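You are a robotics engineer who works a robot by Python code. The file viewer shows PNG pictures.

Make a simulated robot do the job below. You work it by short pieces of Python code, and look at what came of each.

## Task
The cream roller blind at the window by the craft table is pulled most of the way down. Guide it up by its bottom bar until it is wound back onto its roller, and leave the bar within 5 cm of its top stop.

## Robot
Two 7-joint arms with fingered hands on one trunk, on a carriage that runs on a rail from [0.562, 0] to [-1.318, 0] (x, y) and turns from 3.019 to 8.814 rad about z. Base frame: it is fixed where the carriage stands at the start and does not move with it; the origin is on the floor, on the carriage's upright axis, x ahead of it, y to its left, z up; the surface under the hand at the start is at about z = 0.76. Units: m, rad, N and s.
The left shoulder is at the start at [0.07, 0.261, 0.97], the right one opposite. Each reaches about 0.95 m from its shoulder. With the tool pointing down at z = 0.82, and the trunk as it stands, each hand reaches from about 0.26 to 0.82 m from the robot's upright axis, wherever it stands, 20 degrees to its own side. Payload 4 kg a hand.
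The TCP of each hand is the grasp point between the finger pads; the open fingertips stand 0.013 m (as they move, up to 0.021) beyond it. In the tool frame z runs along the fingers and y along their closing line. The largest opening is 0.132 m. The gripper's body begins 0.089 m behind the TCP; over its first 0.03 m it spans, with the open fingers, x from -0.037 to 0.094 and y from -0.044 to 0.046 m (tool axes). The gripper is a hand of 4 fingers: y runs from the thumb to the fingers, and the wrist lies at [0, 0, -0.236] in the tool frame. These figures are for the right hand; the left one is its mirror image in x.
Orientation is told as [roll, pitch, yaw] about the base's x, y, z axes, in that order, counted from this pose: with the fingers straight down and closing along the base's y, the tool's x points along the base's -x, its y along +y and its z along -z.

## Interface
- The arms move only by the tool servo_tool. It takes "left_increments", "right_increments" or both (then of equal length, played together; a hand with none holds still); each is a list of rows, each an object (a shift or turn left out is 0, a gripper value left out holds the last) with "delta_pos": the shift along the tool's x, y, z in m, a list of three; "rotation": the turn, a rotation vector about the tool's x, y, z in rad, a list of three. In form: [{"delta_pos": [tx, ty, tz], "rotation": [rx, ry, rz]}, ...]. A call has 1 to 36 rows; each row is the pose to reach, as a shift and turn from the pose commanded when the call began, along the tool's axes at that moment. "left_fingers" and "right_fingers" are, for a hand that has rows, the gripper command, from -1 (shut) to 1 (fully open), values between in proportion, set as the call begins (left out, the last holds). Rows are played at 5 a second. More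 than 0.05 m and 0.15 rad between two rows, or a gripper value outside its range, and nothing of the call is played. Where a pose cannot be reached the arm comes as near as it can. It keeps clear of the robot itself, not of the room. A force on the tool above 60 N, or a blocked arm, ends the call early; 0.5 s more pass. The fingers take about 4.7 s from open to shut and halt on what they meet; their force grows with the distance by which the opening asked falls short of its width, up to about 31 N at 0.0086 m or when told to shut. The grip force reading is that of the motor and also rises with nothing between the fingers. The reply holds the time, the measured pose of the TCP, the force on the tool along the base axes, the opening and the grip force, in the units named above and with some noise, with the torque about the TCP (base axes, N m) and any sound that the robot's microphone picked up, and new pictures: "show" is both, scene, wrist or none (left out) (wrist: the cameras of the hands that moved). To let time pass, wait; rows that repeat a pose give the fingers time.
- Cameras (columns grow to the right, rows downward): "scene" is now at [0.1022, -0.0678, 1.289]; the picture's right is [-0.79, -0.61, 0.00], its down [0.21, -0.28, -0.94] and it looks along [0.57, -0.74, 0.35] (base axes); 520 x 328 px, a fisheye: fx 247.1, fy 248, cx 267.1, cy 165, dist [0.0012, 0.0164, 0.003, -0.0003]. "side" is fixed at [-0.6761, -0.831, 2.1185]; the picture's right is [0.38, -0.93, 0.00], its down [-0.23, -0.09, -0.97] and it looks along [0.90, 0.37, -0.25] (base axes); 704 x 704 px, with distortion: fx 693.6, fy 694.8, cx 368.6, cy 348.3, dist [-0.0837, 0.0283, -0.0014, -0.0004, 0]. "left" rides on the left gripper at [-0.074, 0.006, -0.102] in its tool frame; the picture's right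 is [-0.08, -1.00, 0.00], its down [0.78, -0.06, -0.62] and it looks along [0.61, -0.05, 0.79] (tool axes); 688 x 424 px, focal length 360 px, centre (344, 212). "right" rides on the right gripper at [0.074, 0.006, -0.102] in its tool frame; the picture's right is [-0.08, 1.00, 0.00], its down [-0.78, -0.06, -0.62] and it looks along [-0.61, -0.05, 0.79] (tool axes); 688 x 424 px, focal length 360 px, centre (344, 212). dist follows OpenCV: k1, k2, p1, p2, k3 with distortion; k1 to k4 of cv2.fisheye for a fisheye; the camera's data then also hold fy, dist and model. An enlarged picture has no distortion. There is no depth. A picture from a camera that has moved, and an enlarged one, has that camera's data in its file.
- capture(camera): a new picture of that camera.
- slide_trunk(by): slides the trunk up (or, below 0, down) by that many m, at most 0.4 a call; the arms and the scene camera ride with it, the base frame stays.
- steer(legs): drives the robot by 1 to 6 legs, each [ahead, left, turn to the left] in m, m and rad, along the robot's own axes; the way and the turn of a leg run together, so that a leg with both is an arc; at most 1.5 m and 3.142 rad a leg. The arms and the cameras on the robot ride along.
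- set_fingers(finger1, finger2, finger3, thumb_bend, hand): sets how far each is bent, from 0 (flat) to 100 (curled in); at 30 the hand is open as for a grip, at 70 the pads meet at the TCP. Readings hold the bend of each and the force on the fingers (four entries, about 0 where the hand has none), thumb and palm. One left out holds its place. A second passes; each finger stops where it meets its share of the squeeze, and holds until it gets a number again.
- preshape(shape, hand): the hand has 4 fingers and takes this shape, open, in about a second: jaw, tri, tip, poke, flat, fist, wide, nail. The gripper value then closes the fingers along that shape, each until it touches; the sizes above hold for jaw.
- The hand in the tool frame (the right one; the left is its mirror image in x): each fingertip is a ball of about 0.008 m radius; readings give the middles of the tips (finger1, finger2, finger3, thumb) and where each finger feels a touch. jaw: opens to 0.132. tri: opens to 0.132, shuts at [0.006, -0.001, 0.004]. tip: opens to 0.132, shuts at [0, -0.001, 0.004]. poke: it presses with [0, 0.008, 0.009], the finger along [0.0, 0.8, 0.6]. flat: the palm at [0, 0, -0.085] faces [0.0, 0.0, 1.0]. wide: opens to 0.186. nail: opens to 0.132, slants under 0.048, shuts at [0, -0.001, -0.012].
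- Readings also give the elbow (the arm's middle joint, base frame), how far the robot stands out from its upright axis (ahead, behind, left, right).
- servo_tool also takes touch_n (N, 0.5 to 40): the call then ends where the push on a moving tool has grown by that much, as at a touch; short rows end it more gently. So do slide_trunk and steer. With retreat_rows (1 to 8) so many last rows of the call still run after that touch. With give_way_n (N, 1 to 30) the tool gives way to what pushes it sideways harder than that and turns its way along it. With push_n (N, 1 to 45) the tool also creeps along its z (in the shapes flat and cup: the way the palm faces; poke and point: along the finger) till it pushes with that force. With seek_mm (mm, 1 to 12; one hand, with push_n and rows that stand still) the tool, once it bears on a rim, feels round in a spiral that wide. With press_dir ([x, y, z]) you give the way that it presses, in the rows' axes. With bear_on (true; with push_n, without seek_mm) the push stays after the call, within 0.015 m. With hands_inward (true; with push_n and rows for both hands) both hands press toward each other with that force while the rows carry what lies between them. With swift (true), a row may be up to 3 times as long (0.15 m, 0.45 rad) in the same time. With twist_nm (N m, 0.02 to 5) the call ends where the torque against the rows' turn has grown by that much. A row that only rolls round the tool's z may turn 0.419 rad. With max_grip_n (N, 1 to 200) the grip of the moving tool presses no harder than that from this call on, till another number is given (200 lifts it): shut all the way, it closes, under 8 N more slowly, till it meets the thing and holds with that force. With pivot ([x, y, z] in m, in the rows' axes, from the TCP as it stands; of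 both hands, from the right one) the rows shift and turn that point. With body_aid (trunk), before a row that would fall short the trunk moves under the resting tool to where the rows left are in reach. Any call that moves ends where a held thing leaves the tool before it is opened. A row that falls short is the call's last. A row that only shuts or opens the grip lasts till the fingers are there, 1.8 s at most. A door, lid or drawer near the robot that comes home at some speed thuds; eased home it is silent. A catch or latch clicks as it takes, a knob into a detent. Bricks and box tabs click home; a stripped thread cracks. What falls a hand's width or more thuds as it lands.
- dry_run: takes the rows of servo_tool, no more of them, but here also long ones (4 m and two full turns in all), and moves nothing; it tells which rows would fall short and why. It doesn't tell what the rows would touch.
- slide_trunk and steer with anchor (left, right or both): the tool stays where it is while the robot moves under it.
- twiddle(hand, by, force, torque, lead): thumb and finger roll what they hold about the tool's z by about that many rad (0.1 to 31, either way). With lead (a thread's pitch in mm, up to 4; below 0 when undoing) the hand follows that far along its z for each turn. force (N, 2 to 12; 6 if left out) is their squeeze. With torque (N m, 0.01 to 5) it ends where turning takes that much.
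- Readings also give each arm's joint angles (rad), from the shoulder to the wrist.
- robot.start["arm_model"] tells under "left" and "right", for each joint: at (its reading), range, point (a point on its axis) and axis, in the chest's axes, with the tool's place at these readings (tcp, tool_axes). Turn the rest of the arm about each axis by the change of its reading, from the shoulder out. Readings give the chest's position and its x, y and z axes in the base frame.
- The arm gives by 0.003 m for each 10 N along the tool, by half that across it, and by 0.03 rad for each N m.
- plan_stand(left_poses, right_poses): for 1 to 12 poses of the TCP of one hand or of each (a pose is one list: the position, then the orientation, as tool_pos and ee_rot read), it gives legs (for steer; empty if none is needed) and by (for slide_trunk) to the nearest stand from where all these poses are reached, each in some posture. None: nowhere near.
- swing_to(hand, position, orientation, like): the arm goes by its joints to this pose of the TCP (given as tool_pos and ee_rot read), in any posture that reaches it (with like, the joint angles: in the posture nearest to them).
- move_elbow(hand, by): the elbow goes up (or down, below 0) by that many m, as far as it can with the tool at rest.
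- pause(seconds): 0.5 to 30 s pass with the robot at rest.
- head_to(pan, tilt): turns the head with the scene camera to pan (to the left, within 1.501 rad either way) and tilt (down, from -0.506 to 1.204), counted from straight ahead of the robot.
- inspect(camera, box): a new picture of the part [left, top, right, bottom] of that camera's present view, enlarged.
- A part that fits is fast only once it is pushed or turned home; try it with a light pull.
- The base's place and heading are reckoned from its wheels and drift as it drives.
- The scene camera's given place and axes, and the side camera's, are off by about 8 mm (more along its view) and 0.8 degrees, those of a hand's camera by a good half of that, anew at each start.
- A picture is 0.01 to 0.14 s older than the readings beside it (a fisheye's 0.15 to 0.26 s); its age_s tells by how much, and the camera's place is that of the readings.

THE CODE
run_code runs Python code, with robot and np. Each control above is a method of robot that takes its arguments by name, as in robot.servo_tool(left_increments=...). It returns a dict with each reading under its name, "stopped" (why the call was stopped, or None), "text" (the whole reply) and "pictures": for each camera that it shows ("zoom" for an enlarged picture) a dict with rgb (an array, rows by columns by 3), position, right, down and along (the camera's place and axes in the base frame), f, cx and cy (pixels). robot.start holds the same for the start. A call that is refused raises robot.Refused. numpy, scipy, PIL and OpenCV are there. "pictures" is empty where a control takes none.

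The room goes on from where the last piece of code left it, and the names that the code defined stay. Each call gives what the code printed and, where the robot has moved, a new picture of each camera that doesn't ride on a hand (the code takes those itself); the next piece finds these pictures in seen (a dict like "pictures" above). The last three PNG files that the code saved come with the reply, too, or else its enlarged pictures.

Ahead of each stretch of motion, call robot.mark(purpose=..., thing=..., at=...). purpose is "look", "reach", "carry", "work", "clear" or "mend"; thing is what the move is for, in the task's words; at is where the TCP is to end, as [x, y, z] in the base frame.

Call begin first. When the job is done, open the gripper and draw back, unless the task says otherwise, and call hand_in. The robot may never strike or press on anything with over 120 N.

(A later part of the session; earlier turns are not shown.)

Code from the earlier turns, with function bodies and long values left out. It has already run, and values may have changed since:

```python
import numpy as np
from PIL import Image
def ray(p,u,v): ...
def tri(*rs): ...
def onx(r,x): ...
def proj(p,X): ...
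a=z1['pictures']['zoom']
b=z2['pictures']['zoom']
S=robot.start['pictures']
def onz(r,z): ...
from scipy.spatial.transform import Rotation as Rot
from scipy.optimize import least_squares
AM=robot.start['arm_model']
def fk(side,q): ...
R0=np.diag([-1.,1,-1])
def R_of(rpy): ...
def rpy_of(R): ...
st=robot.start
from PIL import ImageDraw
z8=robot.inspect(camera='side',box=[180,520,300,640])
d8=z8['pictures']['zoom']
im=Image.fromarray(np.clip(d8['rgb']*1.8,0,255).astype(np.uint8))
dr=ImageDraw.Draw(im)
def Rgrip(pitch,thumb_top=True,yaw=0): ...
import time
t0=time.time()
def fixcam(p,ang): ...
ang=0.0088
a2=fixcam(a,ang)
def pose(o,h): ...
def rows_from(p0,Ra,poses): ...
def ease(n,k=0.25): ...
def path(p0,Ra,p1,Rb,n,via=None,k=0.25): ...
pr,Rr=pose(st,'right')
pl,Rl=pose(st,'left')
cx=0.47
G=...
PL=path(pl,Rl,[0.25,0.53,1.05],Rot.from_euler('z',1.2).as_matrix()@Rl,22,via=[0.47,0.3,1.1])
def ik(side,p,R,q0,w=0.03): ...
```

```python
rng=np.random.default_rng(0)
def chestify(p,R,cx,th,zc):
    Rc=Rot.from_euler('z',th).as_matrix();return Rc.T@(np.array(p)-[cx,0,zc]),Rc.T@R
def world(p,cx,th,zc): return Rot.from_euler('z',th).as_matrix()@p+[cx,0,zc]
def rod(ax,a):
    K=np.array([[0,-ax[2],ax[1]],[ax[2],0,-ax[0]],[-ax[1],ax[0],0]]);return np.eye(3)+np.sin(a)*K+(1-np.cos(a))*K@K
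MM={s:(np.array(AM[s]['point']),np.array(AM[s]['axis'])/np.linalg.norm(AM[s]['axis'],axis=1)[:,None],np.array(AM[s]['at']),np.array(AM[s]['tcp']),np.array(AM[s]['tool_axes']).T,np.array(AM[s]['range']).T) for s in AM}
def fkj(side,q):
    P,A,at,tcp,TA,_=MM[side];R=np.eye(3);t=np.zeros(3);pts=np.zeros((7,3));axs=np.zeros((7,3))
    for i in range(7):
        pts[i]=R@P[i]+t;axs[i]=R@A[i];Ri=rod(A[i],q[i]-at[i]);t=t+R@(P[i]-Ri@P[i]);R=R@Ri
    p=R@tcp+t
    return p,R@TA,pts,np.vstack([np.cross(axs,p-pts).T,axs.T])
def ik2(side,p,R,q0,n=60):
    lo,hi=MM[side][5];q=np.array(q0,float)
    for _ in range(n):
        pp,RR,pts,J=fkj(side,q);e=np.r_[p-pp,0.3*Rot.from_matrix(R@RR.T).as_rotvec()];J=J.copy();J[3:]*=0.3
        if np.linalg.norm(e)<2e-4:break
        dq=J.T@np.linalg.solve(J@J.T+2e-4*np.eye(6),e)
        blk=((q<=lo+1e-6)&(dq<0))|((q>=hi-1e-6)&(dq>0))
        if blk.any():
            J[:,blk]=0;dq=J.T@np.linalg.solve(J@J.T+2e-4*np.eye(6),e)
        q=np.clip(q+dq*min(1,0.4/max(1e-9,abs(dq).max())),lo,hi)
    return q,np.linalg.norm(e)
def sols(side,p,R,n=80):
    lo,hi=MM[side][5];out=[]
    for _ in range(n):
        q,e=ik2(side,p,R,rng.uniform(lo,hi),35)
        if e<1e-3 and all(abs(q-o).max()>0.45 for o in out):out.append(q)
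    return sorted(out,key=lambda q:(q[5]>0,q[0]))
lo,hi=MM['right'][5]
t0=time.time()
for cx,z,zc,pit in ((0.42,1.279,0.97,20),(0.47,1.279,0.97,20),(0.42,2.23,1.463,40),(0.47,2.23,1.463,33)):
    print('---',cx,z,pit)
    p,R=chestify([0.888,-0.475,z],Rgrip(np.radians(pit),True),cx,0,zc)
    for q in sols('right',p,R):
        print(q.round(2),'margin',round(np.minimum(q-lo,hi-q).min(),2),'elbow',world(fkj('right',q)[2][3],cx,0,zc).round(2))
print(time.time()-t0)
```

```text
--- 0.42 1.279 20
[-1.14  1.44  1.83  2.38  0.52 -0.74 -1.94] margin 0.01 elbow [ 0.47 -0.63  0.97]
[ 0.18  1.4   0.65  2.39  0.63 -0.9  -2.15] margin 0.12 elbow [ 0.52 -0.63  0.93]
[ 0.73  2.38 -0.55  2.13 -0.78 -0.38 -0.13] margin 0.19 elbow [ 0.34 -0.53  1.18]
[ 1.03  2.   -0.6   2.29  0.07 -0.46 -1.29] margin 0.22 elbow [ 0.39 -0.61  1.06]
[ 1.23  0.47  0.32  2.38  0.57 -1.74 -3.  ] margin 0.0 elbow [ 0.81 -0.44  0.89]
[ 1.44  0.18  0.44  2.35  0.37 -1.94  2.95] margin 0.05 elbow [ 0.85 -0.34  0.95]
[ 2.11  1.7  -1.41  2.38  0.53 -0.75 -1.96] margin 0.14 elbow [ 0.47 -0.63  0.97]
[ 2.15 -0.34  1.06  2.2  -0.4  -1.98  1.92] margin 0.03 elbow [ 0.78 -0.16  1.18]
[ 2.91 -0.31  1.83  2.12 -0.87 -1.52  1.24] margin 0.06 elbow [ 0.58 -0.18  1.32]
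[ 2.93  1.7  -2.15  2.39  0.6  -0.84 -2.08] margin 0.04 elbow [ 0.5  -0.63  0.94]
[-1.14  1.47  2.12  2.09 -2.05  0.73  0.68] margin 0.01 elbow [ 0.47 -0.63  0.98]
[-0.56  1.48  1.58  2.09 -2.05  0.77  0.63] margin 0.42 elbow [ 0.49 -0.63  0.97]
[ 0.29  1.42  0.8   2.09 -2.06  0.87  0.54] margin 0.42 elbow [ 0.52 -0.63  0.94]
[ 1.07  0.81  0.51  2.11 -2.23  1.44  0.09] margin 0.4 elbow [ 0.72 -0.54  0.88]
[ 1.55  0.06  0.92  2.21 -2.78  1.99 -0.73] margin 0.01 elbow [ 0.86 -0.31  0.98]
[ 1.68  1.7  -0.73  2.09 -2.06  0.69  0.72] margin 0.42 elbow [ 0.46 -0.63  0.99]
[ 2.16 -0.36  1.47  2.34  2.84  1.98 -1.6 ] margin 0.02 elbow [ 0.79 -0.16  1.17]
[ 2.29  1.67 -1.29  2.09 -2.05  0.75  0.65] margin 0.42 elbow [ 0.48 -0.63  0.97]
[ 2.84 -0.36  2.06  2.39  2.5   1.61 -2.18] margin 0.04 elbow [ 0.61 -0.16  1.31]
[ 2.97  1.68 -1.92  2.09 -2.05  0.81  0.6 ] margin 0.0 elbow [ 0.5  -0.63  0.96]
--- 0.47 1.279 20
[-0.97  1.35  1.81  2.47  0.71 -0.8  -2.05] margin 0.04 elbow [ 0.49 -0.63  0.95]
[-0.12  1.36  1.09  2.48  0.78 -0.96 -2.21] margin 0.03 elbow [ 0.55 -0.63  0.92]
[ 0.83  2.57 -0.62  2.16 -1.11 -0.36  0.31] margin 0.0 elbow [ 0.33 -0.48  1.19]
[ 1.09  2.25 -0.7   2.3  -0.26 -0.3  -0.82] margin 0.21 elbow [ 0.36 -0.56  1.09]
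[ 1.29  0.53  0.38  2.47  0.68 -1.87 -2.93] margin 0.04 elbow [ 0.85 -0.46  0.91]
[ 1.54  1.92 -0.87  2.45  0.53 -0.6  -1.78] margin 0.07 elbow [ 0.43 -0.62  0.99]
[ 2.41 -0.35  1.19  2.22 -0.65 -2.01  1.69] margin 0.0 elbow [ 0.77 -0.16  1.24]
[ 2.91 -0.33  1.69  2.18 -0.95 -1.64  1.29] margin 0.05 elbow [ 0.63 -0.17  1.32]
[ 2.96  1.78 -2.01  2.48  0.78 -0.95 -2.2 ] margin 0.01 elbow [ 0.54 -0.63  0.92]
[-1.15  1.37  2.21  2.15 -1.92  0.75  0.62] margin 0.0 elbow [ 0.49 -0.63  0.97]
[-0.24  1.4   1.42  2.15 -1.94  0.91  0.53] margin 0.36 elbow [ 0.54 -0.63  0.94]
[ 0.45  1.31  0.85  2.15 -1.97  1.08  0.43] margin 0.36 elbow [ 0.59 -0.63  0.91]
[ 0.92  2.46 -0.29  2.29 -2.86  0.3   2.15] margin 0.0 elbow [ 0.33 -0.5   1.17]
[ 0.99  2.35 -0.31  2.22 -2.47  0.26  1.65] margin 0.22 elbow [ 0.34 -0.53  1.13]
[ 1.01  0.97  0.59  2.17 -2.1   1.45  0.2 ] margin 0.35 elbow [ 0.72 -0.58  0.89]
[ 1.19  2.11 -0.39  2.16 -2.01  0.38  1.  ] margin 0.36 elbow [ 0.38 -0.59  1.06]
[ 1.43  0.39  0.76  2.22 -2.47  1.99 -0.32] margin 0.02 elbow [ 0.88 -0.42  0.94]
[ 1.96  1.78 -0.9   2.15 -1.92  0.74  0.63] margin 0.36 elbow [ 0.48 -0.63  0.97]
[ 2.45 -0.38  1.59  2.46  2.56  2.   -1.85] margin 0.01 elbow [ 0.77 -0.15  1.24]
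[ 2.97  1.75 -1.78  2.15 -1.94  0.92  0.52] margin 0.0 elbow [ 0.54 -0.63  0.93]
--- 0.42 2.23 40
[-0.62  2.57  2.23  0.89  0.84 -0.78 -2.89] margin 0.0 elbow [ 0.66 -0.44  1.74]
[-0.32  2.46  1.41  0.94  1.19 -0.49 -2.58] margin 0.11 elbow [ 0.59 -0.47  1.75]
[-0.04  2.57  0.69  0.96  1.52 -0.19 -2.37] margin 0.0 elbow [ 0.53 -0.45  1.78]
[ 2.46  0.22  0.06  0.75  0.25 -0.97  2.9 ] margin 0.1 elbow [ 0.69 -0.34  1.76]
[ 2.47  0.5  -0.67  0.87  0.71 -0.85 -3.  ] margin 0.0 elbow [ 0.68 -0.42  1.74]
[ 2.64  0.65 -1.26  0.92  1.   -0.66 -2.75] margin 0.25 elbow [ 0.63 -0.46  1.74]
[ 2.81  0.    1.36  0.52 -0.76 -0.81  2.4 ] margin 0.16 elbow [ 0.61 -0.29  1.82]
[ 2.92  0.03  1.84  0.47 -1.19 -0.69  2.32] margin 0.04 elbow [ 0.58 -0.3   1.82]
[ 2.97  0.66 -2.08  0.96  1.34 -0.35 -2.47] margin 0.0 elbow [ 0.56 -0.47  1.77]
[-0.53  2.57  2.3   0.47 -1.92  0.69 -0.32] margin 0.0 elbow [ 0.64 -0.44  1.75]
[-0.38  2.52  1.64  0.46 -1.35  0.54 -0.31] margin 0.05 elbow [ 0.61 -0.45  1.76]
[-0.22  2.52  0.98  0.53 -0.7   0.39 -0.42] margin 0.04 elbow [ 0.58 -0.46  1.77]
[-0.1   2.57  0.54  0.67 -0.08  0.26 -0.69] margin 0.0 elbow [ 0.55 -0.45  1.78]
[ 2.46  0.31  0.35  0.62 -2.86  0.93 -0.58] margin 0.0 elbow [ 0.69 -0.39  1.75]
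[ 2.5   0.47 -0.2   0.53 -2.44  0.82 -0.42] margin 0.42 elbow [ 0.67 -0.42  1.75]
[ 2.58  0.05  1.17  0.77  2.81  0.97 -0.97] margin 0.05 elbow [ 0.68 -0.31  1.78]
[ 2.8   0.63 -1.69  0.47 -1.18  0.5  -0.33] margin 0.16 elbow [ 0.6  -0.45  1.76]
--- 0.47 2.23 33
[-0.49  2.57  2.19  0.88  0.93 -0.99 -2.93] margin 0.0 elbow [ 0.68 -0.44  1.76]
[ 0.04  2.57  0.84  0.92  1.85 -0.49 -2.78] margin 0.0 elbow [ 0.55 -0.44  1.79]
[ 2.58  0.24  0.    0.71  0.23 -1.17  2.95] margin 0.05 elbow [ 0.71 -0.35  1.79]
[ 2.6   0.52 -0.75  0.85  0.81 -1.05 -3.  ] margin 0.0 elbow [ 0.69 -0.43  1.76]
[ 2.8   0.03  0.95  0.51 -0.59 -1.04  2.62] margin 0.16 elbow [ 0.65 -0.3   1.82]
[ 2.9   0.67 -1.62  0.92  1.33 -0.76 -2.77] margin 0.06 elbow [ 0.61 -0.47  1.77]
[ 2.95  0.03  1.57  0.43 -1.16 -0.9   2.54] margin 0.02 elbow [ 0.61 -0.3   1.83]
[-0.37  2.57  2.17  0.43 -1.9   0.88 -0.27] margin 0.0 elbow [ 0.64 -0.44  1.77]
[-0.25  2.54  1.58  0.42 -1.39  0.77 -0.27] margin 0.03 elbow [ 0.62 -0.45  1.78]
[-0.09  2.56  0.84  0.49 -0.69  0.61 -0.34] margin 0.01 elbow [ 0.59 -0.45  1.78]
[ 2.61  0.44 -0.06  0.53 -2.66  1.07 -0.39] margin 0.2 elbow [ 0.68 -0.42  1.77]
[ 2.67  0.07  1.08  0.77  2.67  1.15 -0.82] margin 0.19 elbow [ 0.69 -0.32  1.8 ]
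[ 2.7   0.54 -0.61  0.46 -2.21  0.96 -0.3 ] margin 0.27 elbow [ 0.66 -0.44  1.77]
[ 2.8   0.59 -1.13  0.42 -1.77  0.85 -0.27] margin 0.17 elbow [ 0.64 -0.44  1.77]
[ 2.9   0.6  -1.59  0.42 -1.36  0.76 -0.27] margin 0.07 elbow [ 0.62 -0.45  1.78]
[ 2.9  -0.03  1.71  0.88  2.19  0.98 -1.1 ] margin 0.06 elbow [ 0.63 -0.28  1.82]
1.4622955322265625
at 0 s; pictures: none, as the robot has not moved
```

```python
print('left cam floor corners',[onz(ray(S['left'],u,v),0).round(2) for u,v in((0,0),(0,190),(344,0))])
print('side left edge',onx(ray(S['side'],0,690),0.94),onx(ray(S['side'],0,560),0.94),onx(ray(S['side'],0,690),0.5))
z9=robot.inspect(camera='side',box=[0,540,164,704])
Image.fromarray(np.clip(z9['pictures']['zoom']['rgb']*1.8,0,255).astype(np.uint8)).save('z9.png')
for tgt,yaw,via in (([0.27,0.50,0.95],1.2,[0.5,0.3,1.0]),([0.27,0.52,0.85],1.2,[0.5,0.3,0.9]),([0.27,0.52,0.75],1.2,[0.5,0.25,0.85]),([0.26,0.30,0.5],0.6,[0.5,0.2,0.7]),([0.27,0.6,1.0],1.3,[0.5,0.3,1.05])):
    PL=path(pl,Rl,tgt,Rot.from_euler('z',yaw).as_matrix()@Rl,24,via=via)
    print(tgt,robot.dry_run(left_increments=rows_from(pl,Rl,PL))['text'].split('\n')[0])
ql=np.array(st['left_joint angles'])
for qe in ([2.307,1.9,-1.62,2.2,-0.95,1.6,-0.614],[2.0,1.9,-1.62,2.25,-0.95,1.7,-0.614],[1.8,1.9,-1.62,2.2,-0.95,1.6,-0.614]):
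    qe=np.array(qe);PL=[]
    for s in ease(24):
        p,R,pts,_=fkj('left',ql+s*(qe-ql));PL.append((p+[0,0,.97],R))
    print(qe,PL[-1][0],rpy_of(R),pts[3]+[0,0,.97],pts[5]+[0,0,.97],robot.dry_run(left_increments=rows_from(pl,Rl,PL))['text'].split('\n')[0])
cx=0.48
Rg=Rgrip(np.radians(22),True)
pre=np.array([0.81-cx,-0.475,1.265])
qr=np.array(st['right_joint angles'])
for seed in ([1.19,2.11,-0.39,2.16,-2.01,0.38,1.],[0.45,1.31,0.85,2.15,-1.97,1.08,0.43],[1.6,1.85,-0.6,2.15,-1.92,0.6,0.75],[0.2,1.45,1.1,2.15,-1.97,0.9,0.5]):
    q,e=ik2('right',pre-[0,0,.97],Rg,seed);print(q.round(2),e,fkj('right',q)[2][3]+[cx,0,.97])
    print(np.array([fkj('right',qr+s*(q-qr))[0]+[0,0,.97] for s in np.linspace(0,1,7)]).round(2).tolist())
```

```text
left cam floor corners [array([0.31, 0.96, 0.  ]), array([-0.41,  1.31,  0.  ]), array([ 0.39, -0.07,  0.  ])]
side left edge [0.94   1.5227 0.0011] [0.94   1.3749 0.6684] [0.5    0.8819 0.5776]
[0.27, 0.5, 0.95] left hand would fall short: row 19, 20, 21, 22, 23, 24 (row 19: joint 1, 6 at its end (1 is at the shoulder); short by 0.005 m and 0.0 rad; another posture of the arm reaches the last pose; with body_aid the robot looks for a place from which the rows are in reach)
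[0.27, 0.52, 0.85] every row is in reach
[0.27, 0.52, 0.75] every row is in reach
[0.26, 0.3, 0.5] every row is in reach
[0.27, 0.6, 1.0] left hand would fall short: row 17, 18, 19, 20, 21, 22, 23, 24 (row 17: joint 1, 6 at its end (1 is at the shoulder); short by 0.004 m and 0.0 rad; another posture of the arm reaches the last pose; with body_aid the robot looks for a place from which the rows are in reach)
[ 2.307  1.9   -1.62   2.2   -0.95   1.6   -0.614] [0.3016 0.3739 0.9584] [-0.7215 -0.0906  0.4658] [0.0037 0.6238 0.9079] [0.2171 0.5061 1.1351] every row is in reach
[ 2.     1.9   -1.62   2.25  -0.95   1.7   -0.614] [0.2547 0.3703 0.8776] [-0.4904  0.2246  0.3993] [-0.012   0.6238  0.9308] [0.2542 0.4908 1.0808] every row is in reach
[ 1.8    1.9   -1.62   2.2   -0.95   1.6   -0.614] [0.2668 0.3739 0.8474] [-0.4862  0.3607  0.4984] [-0.0181  0.6238  0.9479] [0.2788 0.5061 1.0429] every row is in reach
[ 1.25  2.57 -0.62  2.26 -1.76 -0.04  0.94] 0.00017474521693411612 [ 0.2705 -0.4793  1.0886]
[[0.41, -0.51, 0.99], [0.48, -0.62, 1.12], [0.46, -0.63, 1.32], [0.4, -0.54, 1.45], [0.35, -0.42, 1.45], [0.34, -0.39, 1.36], [0.33, -0.47, 1.26]]
[ 0.51  1.18  1.1   2.26 -1.84  1.33  0.35] 3.825884918268384e-06 [ 0.6182 -0.6168  0.8771]
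[[0.41, -0.51, 0.99], [0.55, -0.54, 1.15], [0.5, -0.51, 1.38], [0.32, -0.41, 1.48], [0.21, -0.31, 1.4], [0.26, -0.32, 1.31], [0.33, -0.47, 1.26]]
[ 1.68  2.19 -0.7   2.25 -1.62  0.43  0.56] 0.00010491794492997445 [ 0.3491 -0.5764  0.9725]
[[0.41, -0.51, 0.99], [0.49, -0.61, 1.13], [0.47, -0.62, 1.32], [0.38, -0.54, 1.45], [0.31, -0.43, 1.44], [0.31, -0.39, 1.35], [0.33, -0.47, 1.27]]
[ 0.28  1.23  1.26  2.26 -1.81  1.23  0.38] 1.396570219181442e-06 [ 0.5857 -0.6218  0.8783]
[[0.41, -0.51, 0.99], [0.55, -0.54, 1.14], [0.51, -0.5, 1.37], [0.34, -0.41, 1.48], [0.23, -0.31, 1.41], [0.27, -0.32, 1.31], [0.33, -0.48, 1.26]]
at 0 s; pictures: scene, side, z9.png
```

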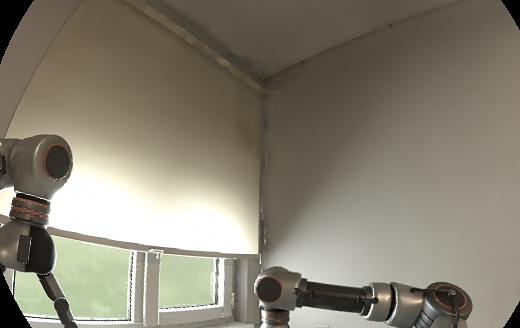

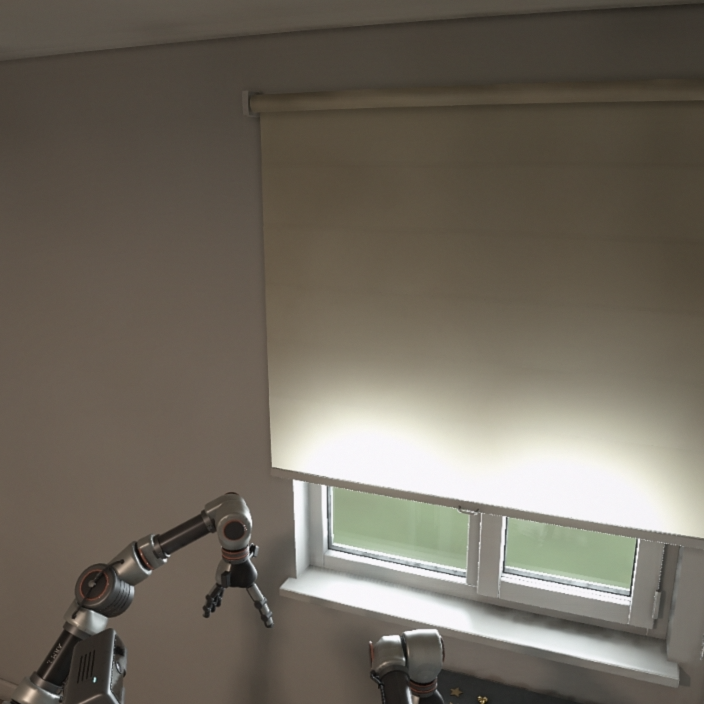

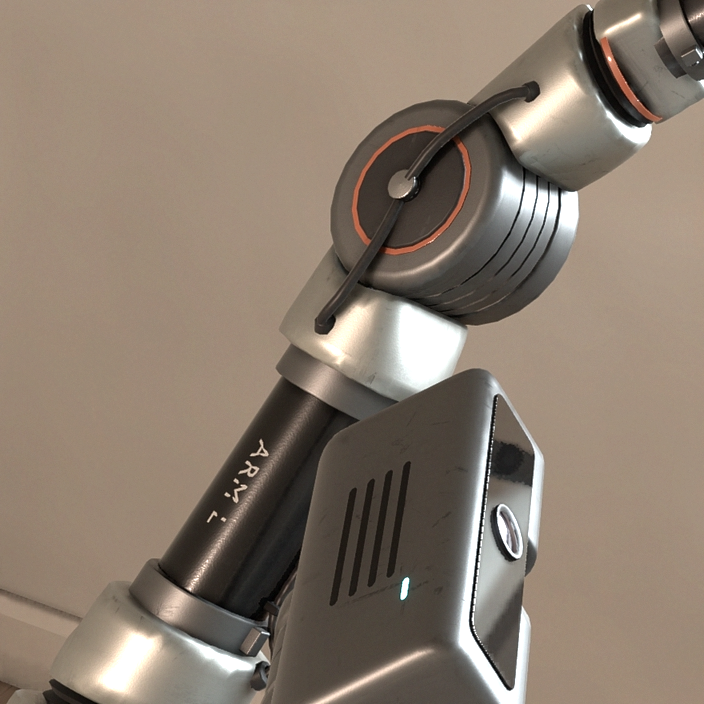

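```python
G=np.array([0.888-cx,-0.475,1.279])
def lift_poses(G,p0=22,p1=32,H=0.46,n=46): return [(G+[0,0,h],Rgrip(np.radians(p0+(p1-p0)*h/H),True)) for h in np.linspace(0,H,n)]
for seed in ([1.6,1.85,-0.6,2.15,-1.92,0.6,0.75],[2.0,1.85,-0.9,2.15,-1.92,0.7,0.65],[2.4,1.8,-1.3,2.15,-1.92,0.8,0.6],[1.09,2.25,-0.7,2.3,-0.26,-0.3,-0.82],[1.5,2.1,-0.9,2.45,0.3,-0.5,-1.6]):
    q,e=ik2('right',pre-[0,0,.97],Rg,seed);print('pre',q.round(2),round(e,4),fkj('right',q)[2][3]+[cx,0,.97])
    print('   swing',np.array([fkj('right',qr+s*(q-qr))[0]+[0,0,.97] for s in np.linspace(0,1,7)]).round(2).tolist())
    for i,(p,R) in enumerate(path(pre,Rg,G,Rg,9)+lift_poses(G)):
        q,e=ik2('right',p-[0,0,.97],R,q)
        if i%9==0 and i:print('   ',q.round(2),round(e,4),(fkj('right',q)[2][3]+[cx,0,.97]).round(2))
for c2,pp in ((0.44,12),(0.46,10)):
    G2=np.array([0.888-c2,-0.475,1.279]);R2=Rgrip(np.radians(pp),True)
    P=path(pr,Rr,G2-[0.06,0,0],R2,20,via=[0.56,-0.55,1.2])+lift_poses(G2,18,36,0.46,14)
    print(c2,robot.dry_run(right_increments=rows_from(pr,Rr,P))['text'].split('\n')[0])
```

```text
pre [ 1.68  2.19 -0.7   2.25 -1.62  0.43  0.56] 0.0001 [ 0.3491 -0.5764  0.9725]
   swing [[0.41, -0.51, 0.99], [0.49, -0.61, 1.13], [0.47, -0.62, 1.32], [0.38, -0.54, 1.45], [0.31, -0.43, 1.44], [0.31, -0.39, 1.35], [0.33, -0.47, 1.27]]
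    [ 1.55  1.93 -0.6   2.18 -1.96  0.56  0.78] 0.0 [ 0.44 -0.62  1.  ]
    [ 1.5   1.53 -0.22  1.97 -1.93  0.95  0.51] 0.0 [ 0.57 -0.63  1.  ]
    [ 1.9   1.15 -0.3   1.73 -2.08  1.25  0.28] 0.0 [ 0.69 -0.6   1.05]
    [ 2.16  0.93 -0.39  1.44 -2.2   1.29  0.13] 0.0 [ 0.73 -0.55  1.12]
    [ 2.4   0.74 -0.44  1.07 -2.29  1.23 -0.05] 0.0 [ 0.72 -0.5   1.2 ]
    [ 2.7   0.5  -0.43  0.45 -2.37  1.02 -0.33] 0.0001 [ 0.67 -0.43  1.28]
pre [ 2.03  2.01 -0.87  2.26 -1.68  0.7   0.52] 0.0002 [ 0.4172 -0.6079  0.9263]
   swing [[0.41, -0.51, 0.99], [0.49, -0.61, 1.14], [0.45, -0.62, 1.34], [0.35, -0.53, 1.46], [0.28, -0.41, 1.44], [0.29, -0.38, 1.34], [0.33, -0.47, 1.27]]
    [ 1.96  1.81 -0.91  2.18 -1.94  0.7   0.66] 0.0 [ 0.48 -0.63  0.96]
    [ 2.02  1.55 -0.76  1.97 -1.92  0.92  0.52] 0.0 [ 0.57 -0.63  1.  ]
    [ 2.16  1.29 -0.71  1.72 -1.98  1.09  0.37] 0.0 [ 0.64 -0.61  1.06]
    [ 2.33  1.05 -0.71  1.43 -2.05  1.15  0.22] 0.0 [ 0.68 -0.57  1.13]
    [ 2.51  0.83 -0.73  1.05 -2.11  1.12  0.03] 0.0 [ 0.69 -0.52  1.2 ]
    [ 2.75  0.53 -0.69  0.42 -2.15  0.97 -0.3 ] 0.0001 [ 0.65 -0.43  1.28]
pre [ 2.48  1.92 -1.17  2.26 -1.73  0.91  0.47] 0.0 [ 0.4792 -0.6215  0.8999]
   swing [[0.41, -0.51, 0.99], [0.49, -0.62, 1.15], [0.43, -0.63, 1.35], [0.31, -0.53, 1.46], [0.25, -0.42, 1.42], [0.28, -0.38, 1.32], [0.33, -0.48, 1.26]]
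    [ 2.41  1.77 -1.28  2.18 -1.94  0.8   0.59] 0.0 [ 0.51 -0.63  0.94]
    [ 2.46  1.56 -1.2   1.97 -1.92  0.91  0.52] 0.0002 [ 0.56 -0.63  1.  ]
    [ 2.53  1.35 -1.16  1.72 -1.91  0.98  0.43] 0.0002 [ 0.6  -0.62  1.07]
    [ 2.6   1.13 -1.14  1.42 -1.91  1.    0.29] 0.0 [ 0.63 -0.59  1.13]
    [ 2.69  0.9  -1.12  1.03 -1.9   0.98  0.1 ] 0.0 [ 0.65 -0.54  1.2 ]
    [ 2.81  0.57 -1.05  0.39 -1.84  0.9  -0.28] 0.0001 [ 0.64 -0.44  1.29]
pre [ 1.42  2.41 -0.9   2.41 -0.29 -0.15 -0.8 ] 0.0 [ 0.2937 -0.5272  1.0274]
   swing [[0.41, -0.51, 0.99], [0.46, -0.58, 1.06], [0.47, -0.63, 1.16], [0.45, -0.63, 1.26], [0.4, -0.59, 1.32], [0.36, -0.53, 1.32], [0.33, -0.47, 1.27]]
    [ 1.15  2.23 -0.75  2.32 -0.29 -0.32 -0.82] 0.0001 [ 0.37 -0.57  1.08]
    [ 0.94  2.29 -0.44  2.14 -0.14 -0.23 -0.8 ] 0.0 [ 0.38 -0.55  1.13]
    [ 0.76  2.36 -0.22  1.91 -0.03 -0.13 -0.78] 0.0 [ 0.39 -0.53  1.18]
    [ 0.58  2.45 -0.06  1.63  0.07  0.01 -0.76] 0.0 [ 0.42 -0.5   1.23]
    [ 0.38  2.56  0.05  1.28  0.18  0.18 -0.76] 0.0 [ 0.46 -0.46  1.27]
    [-0.09  2.57  0.92  0.45 -0.76  0.67 -0.33] 0.0002 [ 0.6  -0.44  1.29]
pre [ 1.52  2.34 -0.93  2.51  0.22 -0.26 -1.35] 0.0002 [ 0.309  -0.5453  1.0007]
   swing [[0.41, -0.51, 0.99], [0.45, -0.57, 1.04], [0.46, -0.61, 1.12], [0.45, -0.61, 1.2], [0.41, -0.59, 1.25], [0.37, -0.54, 1.28], [0.33, -0.48, 1.27]]
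    [ 1.33  2.08 -0.81  2.41  0.17 -0.43 -1.38] 0.0001 [ 0.4  -0.6   1.03]
    [ 1.02  2.13 -0.39  2.24  0.37 -0.38 -1.39] 0.0 [ 0.41 -0.58  1.09]
    [ 0.77  2.25 -0.12  2.01  0.49 -0.27 -1.36] 0.0 [ 0.41 -0.55  1.16]
    [ 0.58  2.42  0.01  1.74  0.62 -0.12 -1.34] 0.0 [ 0.42 -0.51  1.22]
    [ 0.39  2.57  0.04  1.29  0.23  0.17 -0.81] 0.0001 [ 0.46 -0.46  1.27]
    [-0.09  2.57  0.92  0.45 -0.76  0.67 -0.33] 0.0002 [ 0.6  -0.44  1.29]
0.44 every row is in reach
0.46 every row is in reach
at 0 s; pictures: scene, side
```

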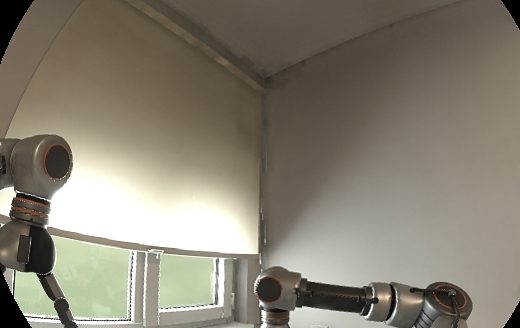

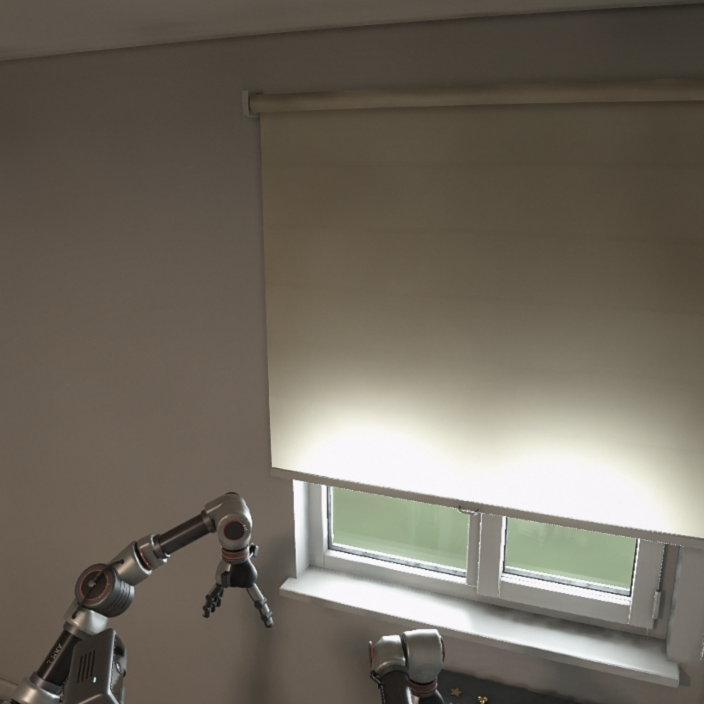

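```python
c2=0.46
for dx,dz,pp,pg,pt,back in ((0,0,10,18,36,0.08),(-0.015,-0.008,10,20,34,0.065),(0.02,0.005,10,22,38,0.10),(0,0,15,24,33,0.08),(0,0,20,24,33,0.08)):
    G2=np.array([0.888-c2+dx,-0.475,1.279+dz]);R2=Rgrip(np.radians(pp),True)
    P0=path(pr,Rr,G2-[back,0,0],R2,20,via=[0.54,-0.56,1.2])
    P=P0+path(*P0[-1],G2,Rgrip(np.radians(pg),True),2)+lift_poses(G2,pg,pt,0.46,14)
    print(dx,dz,pp,pg,pt,robot.dry_run(right_increments=rows_from(pr,Rr,P))['text'].split('\n')[0])
    q=qr.copy();el=[]
    for i,(p,R) in enumerate(P):
        q,e=ik2('right',p-[0,0,.97],R,q);el.append(fkj('right',q)[2][3]+[0,0,.97])
        if i in(19,21,35):print('    ',i,q.round(2),round(e,4),el[-1].round(2))
    print('    min elbow z',np.array(el)[:,2].min())
Image.fromarray(robot.inspect(camera='left',box=[440,100,688,424])['pictures']['zoom']['rgb']).save('l.png')
```

```text
0 0 10 18 36 every row is in reach
     19 [ 0.78  1.3   0.69  2.5   1.25 -1.52 -2.41] 0.0001 [ 0.14 -0.63  0.93]
     21 [ 0.69  1.2   0.44  2.47  0.85 -1.23 -2.41] 0.0001 [ 0.17 -0.61  0.89]
     35 [ 0.04  2.57  0.76  0.96  1.8  -0.37 -2.68] 0.0 [ 0.08 -0.45  1.29]
    min elbow z 0.8943526319600974
-0.015 -0.008 10 20 34 every row is in reach
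     19 [ 1.01  1.18  0.55  2.51  1.22 -1.67 -2.46] 0.0007 [ 0.19 -0.61  0.92]
     21 [ 1.21  0.62  0.39  2.5   0.74 -1.81 -2.85] 0.0001 [ 0.36 -0.49  0.89]
     35 [ 2.55  0.52 -0.65  0.93  0.73 -1.09 -3.  ] 0.0001 [ 0.24 -0.43  1.26]
    min elbow z 0.8914795422994104
0.02 0.005 10 22 38 every row is in reach
     19 [ 0.78  1.32  0.69  2.49  1.25 -1.51 -2.4 ] 0.0001 [ 0.14 -0.63  0.94]
     21 [ 0.68  1.18  0.36  2.44  0.71 -1.12 -2.39] 0.0002 [ 0.18 -0.61  0.89]
     35 [-0.04  2.57  0.82  0.92  1.7  -0.33 -2.63] 0.0001 [ 0.1  -0.44  1.29]
    min elbow z 0.885202618621757
0 0 15 24 33 every row is in reach
     19 [ 1.37  0.8   0.42  2.51  1.02 -2.01 -2.66] 0.0038 [ 0.32 -0.54  0.95]
     21 [ 1.2   0.53  0.38  2.48  0.65 -1.73 -2.94] 0.0001 [ 0.37 -0.46  0.88]
     35 [ 2.62  0.51 -0.81  0.81  0.84 -1.01 -3.  ] 0.0 [ 0.22 -0.43  1.27]
    min elbow z 0.882758165370085
0 0 20 24 33 every row is in reach
     19 [ 1.39  0.69  0.46  2.51  0.92 -2.01 -2.78] 0.0127 [ 0.35 -0.51  0.95]
     21 [ 1.25  0.46  0.4   2.47  0.62 -1.78 -3.  ] 0.0 [ 0.39 -0.44  0.89]
     35 [ 2.62  0.51 -0.81  0.81  0.84 -1.01 -3.  ] 0.0 [ 0.22 -0.43  1.27]
    min elbow z 0.893524302967872
at 0 s; pictures: scene, side, l.png
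```

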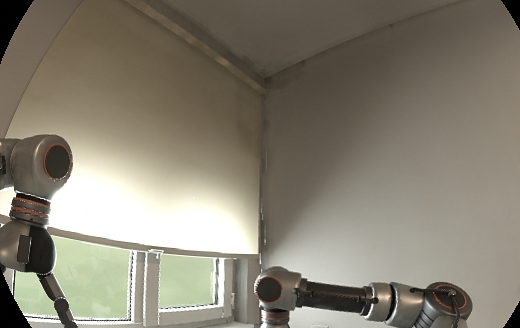

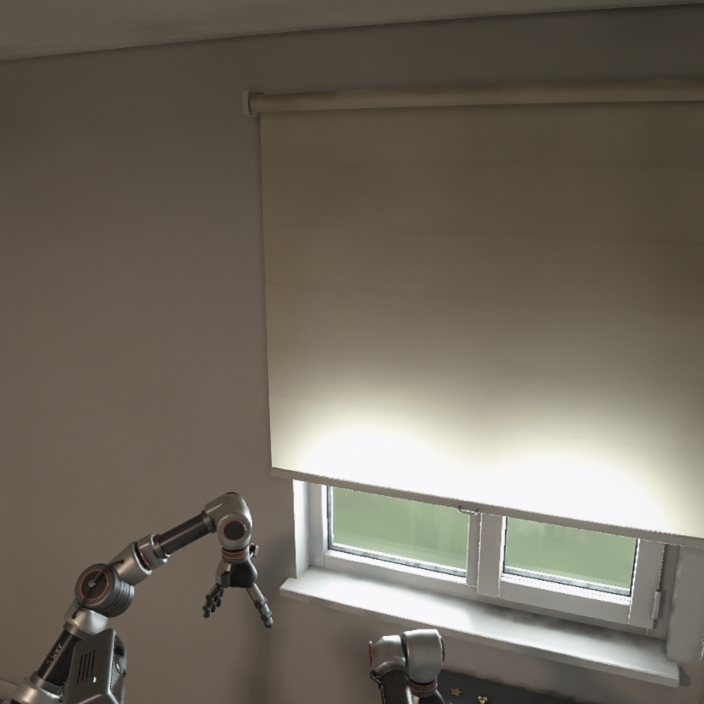

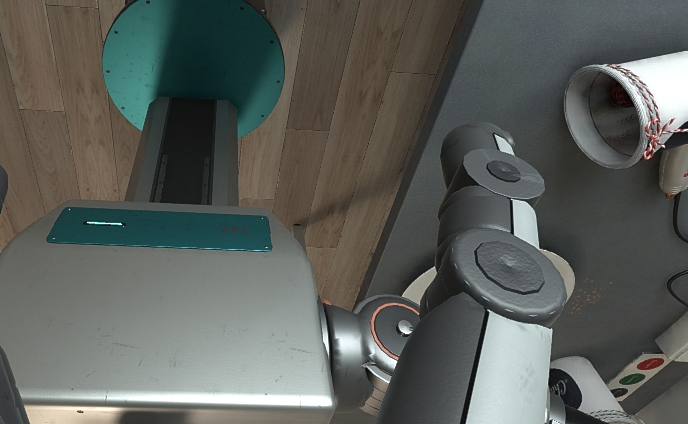

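```python
qe=np.array([2.15,1.95,-1.62,2.25,-0.95,1.7,-0.614])
pe,Re,_,_=fkj('left',qe);pe=pe+[0,0,.97]
PL=path(pl,Rl,pe,Re,18,via=[0.46,0.22,1.0],k=0.2)
rl=rows_from(pl,Rl,PL)
t=robot.dry_run(left_increments=rl)['text'];print(pe,t)
print(max(np.linalg.norm(PL[i+1][0]-PL[i][0]) for i in range(17)))
if t.startswith('every row'):
    robot.mark(purpose='clear',thing='the roller blind (idle left hand out of its way)',at=[float(v) for v in pe])
    o=robot.servo_tool(left_increments=rl);print(o['stopped'],o['left_tool_pos'],o['left_elbow'],o['left_joint angles'])
    if not o['stopped']:
        robot.mark(purpose='reach',thing='bottom bar of the roller blind',at=[0.888,-0.475,1.279])
        o=robot.swing_to(hand='right',position=[float(v) for v in pre],orientation=[float(v) for v in rpy_of(Rg)],like=[1.68,2.19,-0.7,2.25,-1.62,0.43,0.56])
        print(o['text'])
```

```text
[0.2617 0.3766 0.9032] every row is in reach
left fingertips at the last pose, as now bent (base frame): [[0.254, 0.438, 0.856], [0.233, 0.428, 0.859], [0.212, 0.419, 0.861], [0.293, 0.318, 0.941]]
0.03815058776274227
None [0.2616, 0.3775, 0.9029] [-0.0234, 0.619, 0.9137] [2.1, 1.957, -1.587, 2.25, -0.946, 1.686, -0.63]
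time_s: 9.8
left_tool_pos: [0.2615, 0.3776, 0.903]
left_ee_rot: [-0.574, 0.099, 0.433]
left_force: [-1.4, 0.1, -0.6]
left_torque: [0.0, -0.02, -0.02]
left_finger_gap: 0.1319
left_grip_force: 0.0
left_shape: jaw
left_bend: [30.0, 30.0, 30.0, 30.0]
left_finger forces: [0.1, 0.0, 0.1, 0.0, 0.0, 0.1]
left_fingertips: [[-0.0226, 0.0739, 0.0058], [0.0003, 0.0735, 0.0043], [0.0228, 0.0741, 0.0048], [-0.0006, -0.0757, 0.0043]]
left_joint angles: [2.1, 1.953, -1.583, 2.248, -0.944, 1.688, -0.627]
left_elbow: [-0.0272, 0.6157, 0.9159]
right_tool_pos: [0.3294, -0.4741, 1.266]
right_ee_rot: [-1.954, 0.004, 1.573]
right_force: [0.1, -0.7, 0.4]
right_torque: [0.01, -0.01, 0.01]
right_finger_gap: 0.1318
right_grip_force: 0.1
right_shape: jaw
right_bend: [30.0, 30.0, 30.0, 30.0]
right_finger forces: [0.0, 0.0, 0.0, 0.0, 0.0, 0.0]
right_fingertips: [[0.0227, 0.0741, 0.0053], [-0.0002, 0.0733, 0.0047], [-0.0236, 0.074, 0.0055], [0.0001, -0.0751, 0.0043]]
right_joint angles: [2.786, -0.293, 1.312, 2.29, -1.005, -2.012, 1.367]
right_elbow: [0.1915, -0.182, 1.3167]
trunk travel left (down, up): [-0.447, 0.493]
robot x, y, heading: [0.0009, -0.0022, -0.006]
stands out: [0.772, 1.528, 0.681, 0.575]
chest position: [0.0002, 0.0004, 0.9693]
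chest axes: [[1.0, 0.0, 0.0], [0.0, 1.0, -0.0001], [0.0, 0.0001, 1.0]]
head pan, tilt: [-0.915, -0.354]
at 10 s; pictures: scene, side
```

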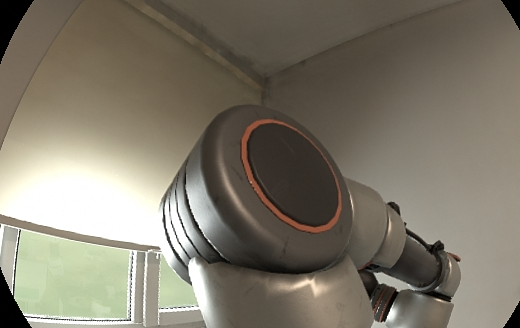

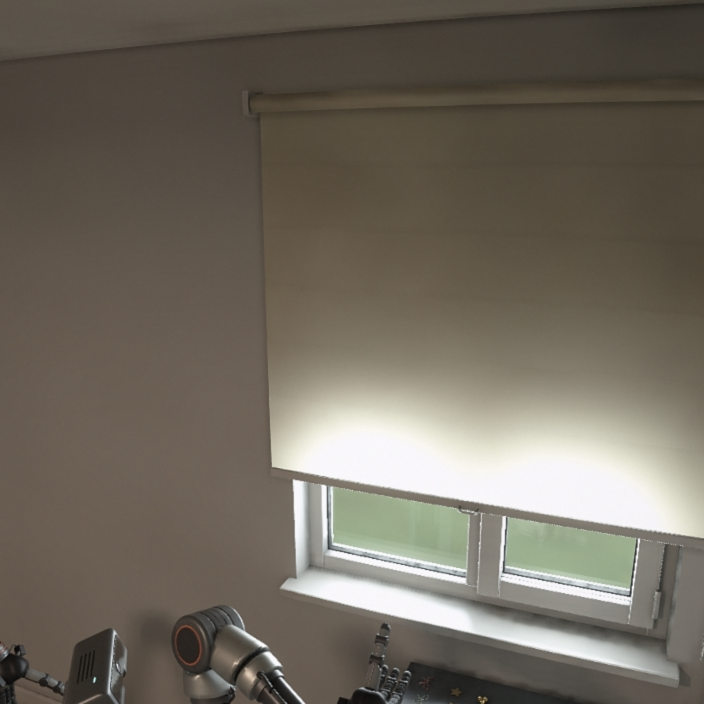

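```python
pr1,Rr1=pose(o,'right')
for dx,dy,pg,pt,H in ((0,0,22,32,0.46),(-0.015,0.008,22,30,0.46),(0.015,-0.008,22,35,0.46),(0,0,22,28,0.45),(0,0,22,38,0.48),(0,0,22,22,0.46)):
    G2=np.array([0.888-cx+dx,-0.475+dy,1.279])
    P=path(pr1,Rr1,G2,Rgrip(np.radians(pg),True),5)+lift_poses(G2,pg,pt,H,24)
    print(dx,dy,pg,pt,H,robot.dry_run(right_increments=rows_from(pr1,Rr1,P))['text'].split('\n')[0])
q=np.array(o['right_joint angles'])
for i,(p,R) in enumerate(path(pr1,Rr1,G,Rg,9)+lift_poses(G)):
    q,e=ik2('right',p-[0,0,.97],R,q)
    if i%9==0:print('   ',q.round(2),round(e,4),(fkj('right',q)[2][3]+[cx,0,.97]).round(2))
w0=robot.capture(camera='right')['pictures']['right'];Image.fromarray(w0['rgb']).save('w0.png')
print(proj(w0,[0.888,-0.475,1.279]))
```

```text
0 0 22 32 0.46 right hand would fall short: row 7, 8, 9, 10, 11, 12, 13, 14, 15, 16, 17, 18, 19, 20, 21, 22, 23, 24, 25, 26, 27, 28, 29 (row 7: the arm would meet the robot's body; short by 0.015 m and 0.0 rad; another posture of the arm reaches the last pose; with body_aid the robot looks for a place from which the rows are in reach)
-0.015 0.008 22 30 0.46 right hand would fall short: row 2, 3, 4, 5, 6, 7, 8, 9, 10, 11, 12, 13, 14, 15, 16, 17, 18, 19, 20, 21, 22, 23, 24, 25, 26, 27, 28, 29 (row 2: the arm would meet the robot's body; short by 0.015 m and 0.0 rad; another posture of the arm reaches the last pose; with body_aid the robot looks for a place from which the rows are in reach)
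0.015 -0.008 22 35 0.46 right hand would fall short: row 8, 9, 10, 11, 12, 13, 14, 15, 16, 17, 18, 19, 20, 21, 22, 23, 24, 25, 26, 27, 28, 29 (row 8: the arm would meet the robot's body; short by 0.008 m and 0.0 rad; another posture of the arm reaches the last pose; with body_aid the robot looks for a place from which the rows are in reach)
0 0 22 28 0.45 right hand would fall short: row 7, 8, 9, 10, 11, 12, 13, 14, 15, 16, 17, 18, 19, 20, 21, 22, 23, 24, 25, 26, 27, 28, 29 (row 7: the arm would meet the robot's body; short by 0.015 m and 0.0 rad; another posture of the arm reaches the last pose; with body_aid the robot looks for a place from which the rows are in reach)
0 0 22 38 0.48 right hand would fall short: row 7, 8, 9, 10, 11, 12, 13, 14, 15, 16, 17, 18, 19, 20, 21, 22, 23, 24, 25, 26, 27, 28, 29 (row 7: the arm would meet the robot's body; short by 0.014 m and 0.0 rad; another posture of the arm reaches the last pose; with body_aid the robot looks for a place from which the rows are in reach)
0 0 22 22 0.46 right hand would fall short: row 7, 8, 9, 10, 11, 12, 13, 14, 15, 16, 17, 18, 19, 20, 21, 22, 23, 24, 25, 26, 27, 28, 29 (row 7: the arm would meet the robot's body; short by 0.015 m and 0.0 rad; the last pose is in reach with the trunk moved by 0.1 m; with body_aid the robot looks for a place from which the rows are in reach)
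    [ 2.78 -0.3   1.32  2.29 -1.   -2.01  1.37] 0.0 [ 0.67 -0.18  1.31]
    [ 2.69 -0.36  1.45  2.22 -0.81 -1.86  1.44] 0.0 [ 0.7  -0.16  1.3 ]
    [ 2.65 -0.4   1.32  2.02 -0.76 -1.76  1.71] 0.0002 [ 0.71 -0.14  1.29]
    [ 2.68 -0.39  1.27  1.77 -0.74 -1.62  1.91] 0.0001 [ 0.7  -0.15  1.29]
    [ 2.73 -0.32  1.24  1.47 -0.73 -1.47  2.09] 0.0002 [ 0.69 -0.17  1.31]
    [ 2.78 -0.2   1.2   1.09 -0.73 -1.29  2.3 ] 0.0 [ 0.67 -0.21  1.32]
    [ 2.87  0.04  1.09  0.45 -0.75 -1.02  2.62] 0.0001 [ 0.64 -0.3   1.33]
[477.2221 -20.638 ]
at 10 s; pictures: scene, side, w0.png
```

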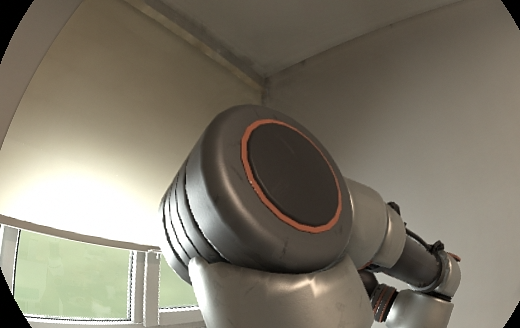

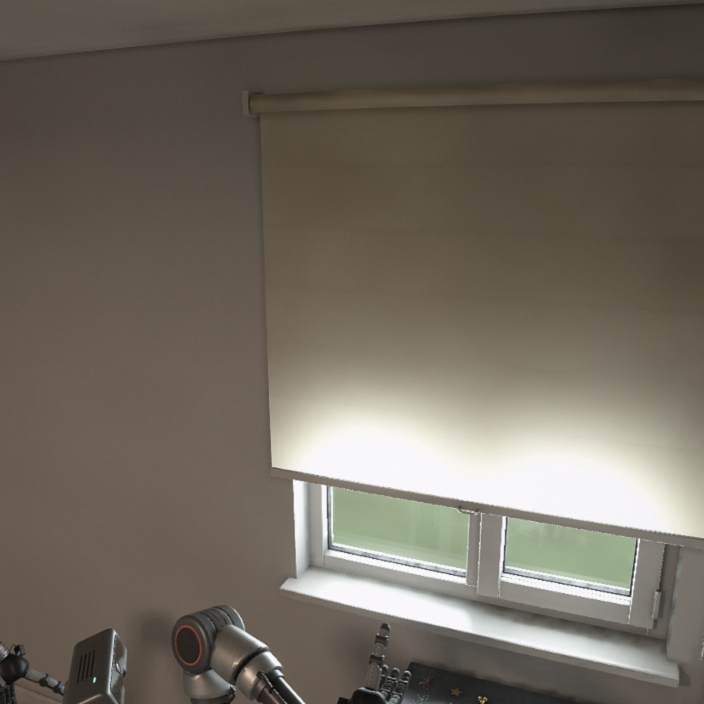

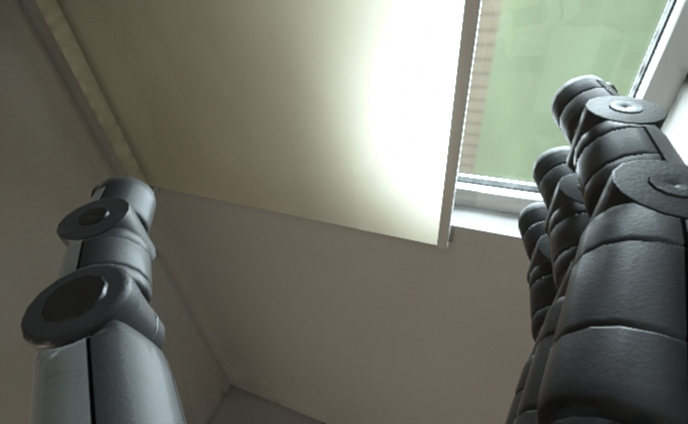

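```python
def test(cx,th,pg=22,pt=34,H=0.46,Gw=(0.888,-0.475,1.279),n=24):
    Gw=np.array(Gw)
    L=[chestify(p,R,cx,th,0) for p,R in lift_poses(Gw,pg,pt,H,n)]
    P=path(pr1,Rr1,*L[0],6)+L
    return robot.dry_run(right_increments=rows_from(pr1,Rr1,P))['text'].split('\n')[0][:190]
for th in (0,0.15,0.3,0.45):
    for sx in (0.47,0.51,0.55):
        c_=sx-(0.07*np.cos(th)+0.261*np.sin(th))
        print(th,sx,round(c_,3),test(c_,th))
```

```text
0 0.47 0.4 right hand would fall short: row 12, 13, 14, 15, 16, 17, 18, 19, 20, 21, 22, 23, 24, 25, 26, 27, 28, 29, 30 (row 12: the arm would meet the robot's body; short by 0.005 m and 0.0 rad; anothe
0 0.51 0.44 right hand would fall short: row 9, 10, 11, 12, 13, 14, 15, 16, 17, 18, 19, 20, 21, 22, 23, 24, 25, 26, 27, 28, 29, 30 (row 9: the arm would meet the robot's body; short by 0.01 m and 0.0 ra
0 0.55 0.48 right hand would fall short: row 8, 9, 10, 11, 12, 13, 14, 15, 16, 17, 18, 19, 20, 21, 22, 23, 24, 25, 26, 27, 28, 29, 30 (row 8: the arm would meet the robot's body; short by 0.014 m and 0.
0.15 0.47 0.362 right hand would fall short: row 30 (row 30: joint 4 at its end (1 is at the shoulder); short by 0.008 m and 0.0 rad; another posture of the arm reaches the last pose; with body_aid the robo
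0.15 0.51 0.402 every row is in reach
0.15 0.55 0.442 right hand would fall short: row 14, 15, 16 (row 14: the arm would meet the robot's body; short by 0.014 m and 0.0 rad; another posture of the arm reaches the last pose; with body_aid the ro
0.3 0.47 0.326 right hand would fall short: row 30 (row 30: joint 4 at its end (1 is at the shoulder); short by 0.016 m and 0.0 rad; another posture of the arm reaches the last pose; with body_aid the robo
0.3 0.51 0.366 every row is in reach
0.3 0.55 0.406 every row is in reach
0.45 0.47 0.293 right hand would fall short: row 29, 30 (row 29: joint 1 at its end (1 is at the shoulder); short by 0.007 m and 0.0 rad; the last pose is in reach with the trunk moved by 0.1 m; with body_a
0.45 0.51 0.333 right hand would fall short: row 30 (row 30: joint 1 at its end (1 is at the shoulder); short by 0.014 m and 0.0 rad; another posture of the arm reaches the last pose; with body_aid the robo
0.45 0.55 0.373 right hand would fall short: row 30 (row 30: joint 1 at its end (1 is at the shoulder); short by 0.005 m and 0.0 rad; another posture of the arm reaches the last pose; with body_aid the robo
at 10 s; pictures: scene, side
```

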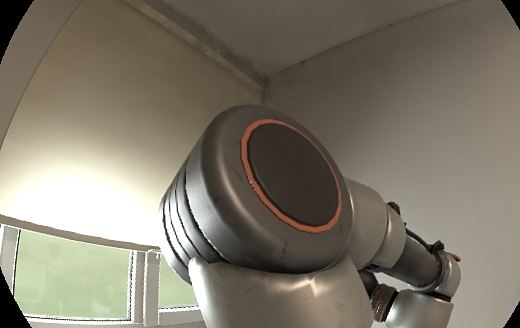

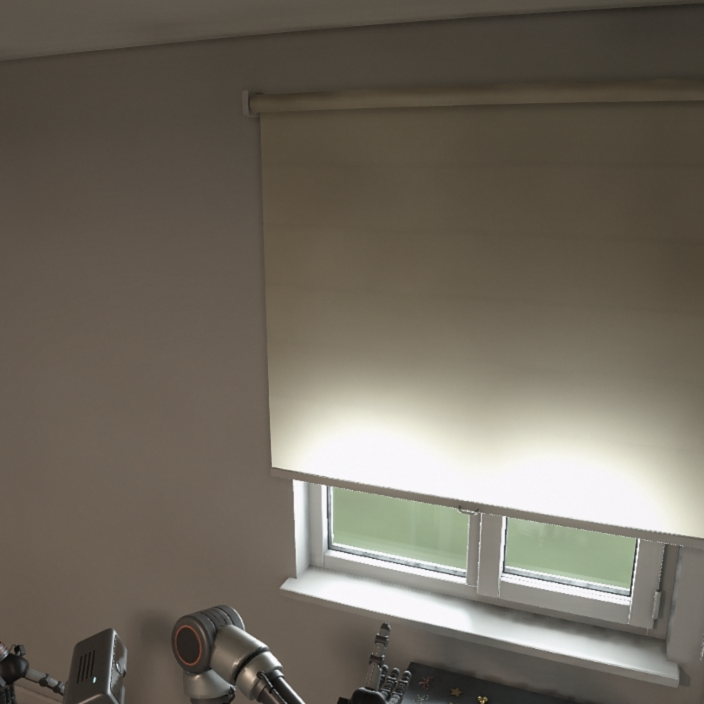

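```python
def test2(cx,th,pg=22,pt=34,H=0.46,Gw=(0.888,-0.475,1.279),n=24):
    Gw=np.array(Gw)
    L=[chestify(p,R,cx,th,0) for p,R in lift_poses(Gw,pg,pt,H,n)]
    pp=chestify([0.81,-0.475,1.265],Rgrip(np.radians(pg),True),cx,th,0)
    P=path(pr1,Rr1,*pp,6)+path(*pp,*L[0],4)+L
    return robot.dry_run(right_increments=rows_from(pr1,Rr1,P))['text'].split('\n')[0][:150]
for c_,th in ((0.40,0.22),(0.41,0.26),(0.43,0.24)):
    for kw in ({},dict(Gw=(0.87,-0.465,1.272)),dict(Gw=(0.905,-0.485,1.285)),dict(pt=38,H=0.475),dict(pt=30,H=0.44)):
        print(c_,th,kw,test2(c_,th,**kw))
```

```text
0.4 0.22 {} every row is in reach
0.4 0.22 {'Gw': (0.87, -0.465, 1.272)} every row is in reach
0.4 0.22 {'Gw': (0.905, -0.485, 1.285)} right hand would fall short: row 34 (row 34: joint 1 at its end (1 is at the shoulder); short by 0.008 m and 0.0 rad; another posture of the arm reach
0.4 0.22 {'pt': 38, 'H': 0.475} every row is in reach
0.4 0.22 {'pt': 30, 'H': 0.44} every row is in reach
0.41 0.26 {} every row is in reach
0.41 0.26 {'Gw': (0.87, -0.465, 1.272)} every row is in reach
0.41 0.26 {'Gw': (0.905, -0.485, 1.285)} right hand would fall short: row 34 (row 34: joint 1 at its end (1 is at the shoulder); short by 0.004 m and 0.0 rad; another posture of the arm reach
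0.41 0.26 {'pt': 38, 'H': 0.475} every row is in reach
0.41 0.26 {'pt': 30, 'H': 0.44} every row is in reach
0.43 0.24 {} every row is in reach
0.43 0.24 {'Gw': (0.87, -0.465, 1.272)} every row is in reach
0.43 0.24 {'Gw': (0.905, -0.485, 1.285)} every row is in reach
0.43 0.24 {'pt': 38, 'H': 0.475} every row is in reach
0.43 0.24 {'pt': 30, 'H': 0.44} every row is in reach
at 10 s; pictures: scene, side
```

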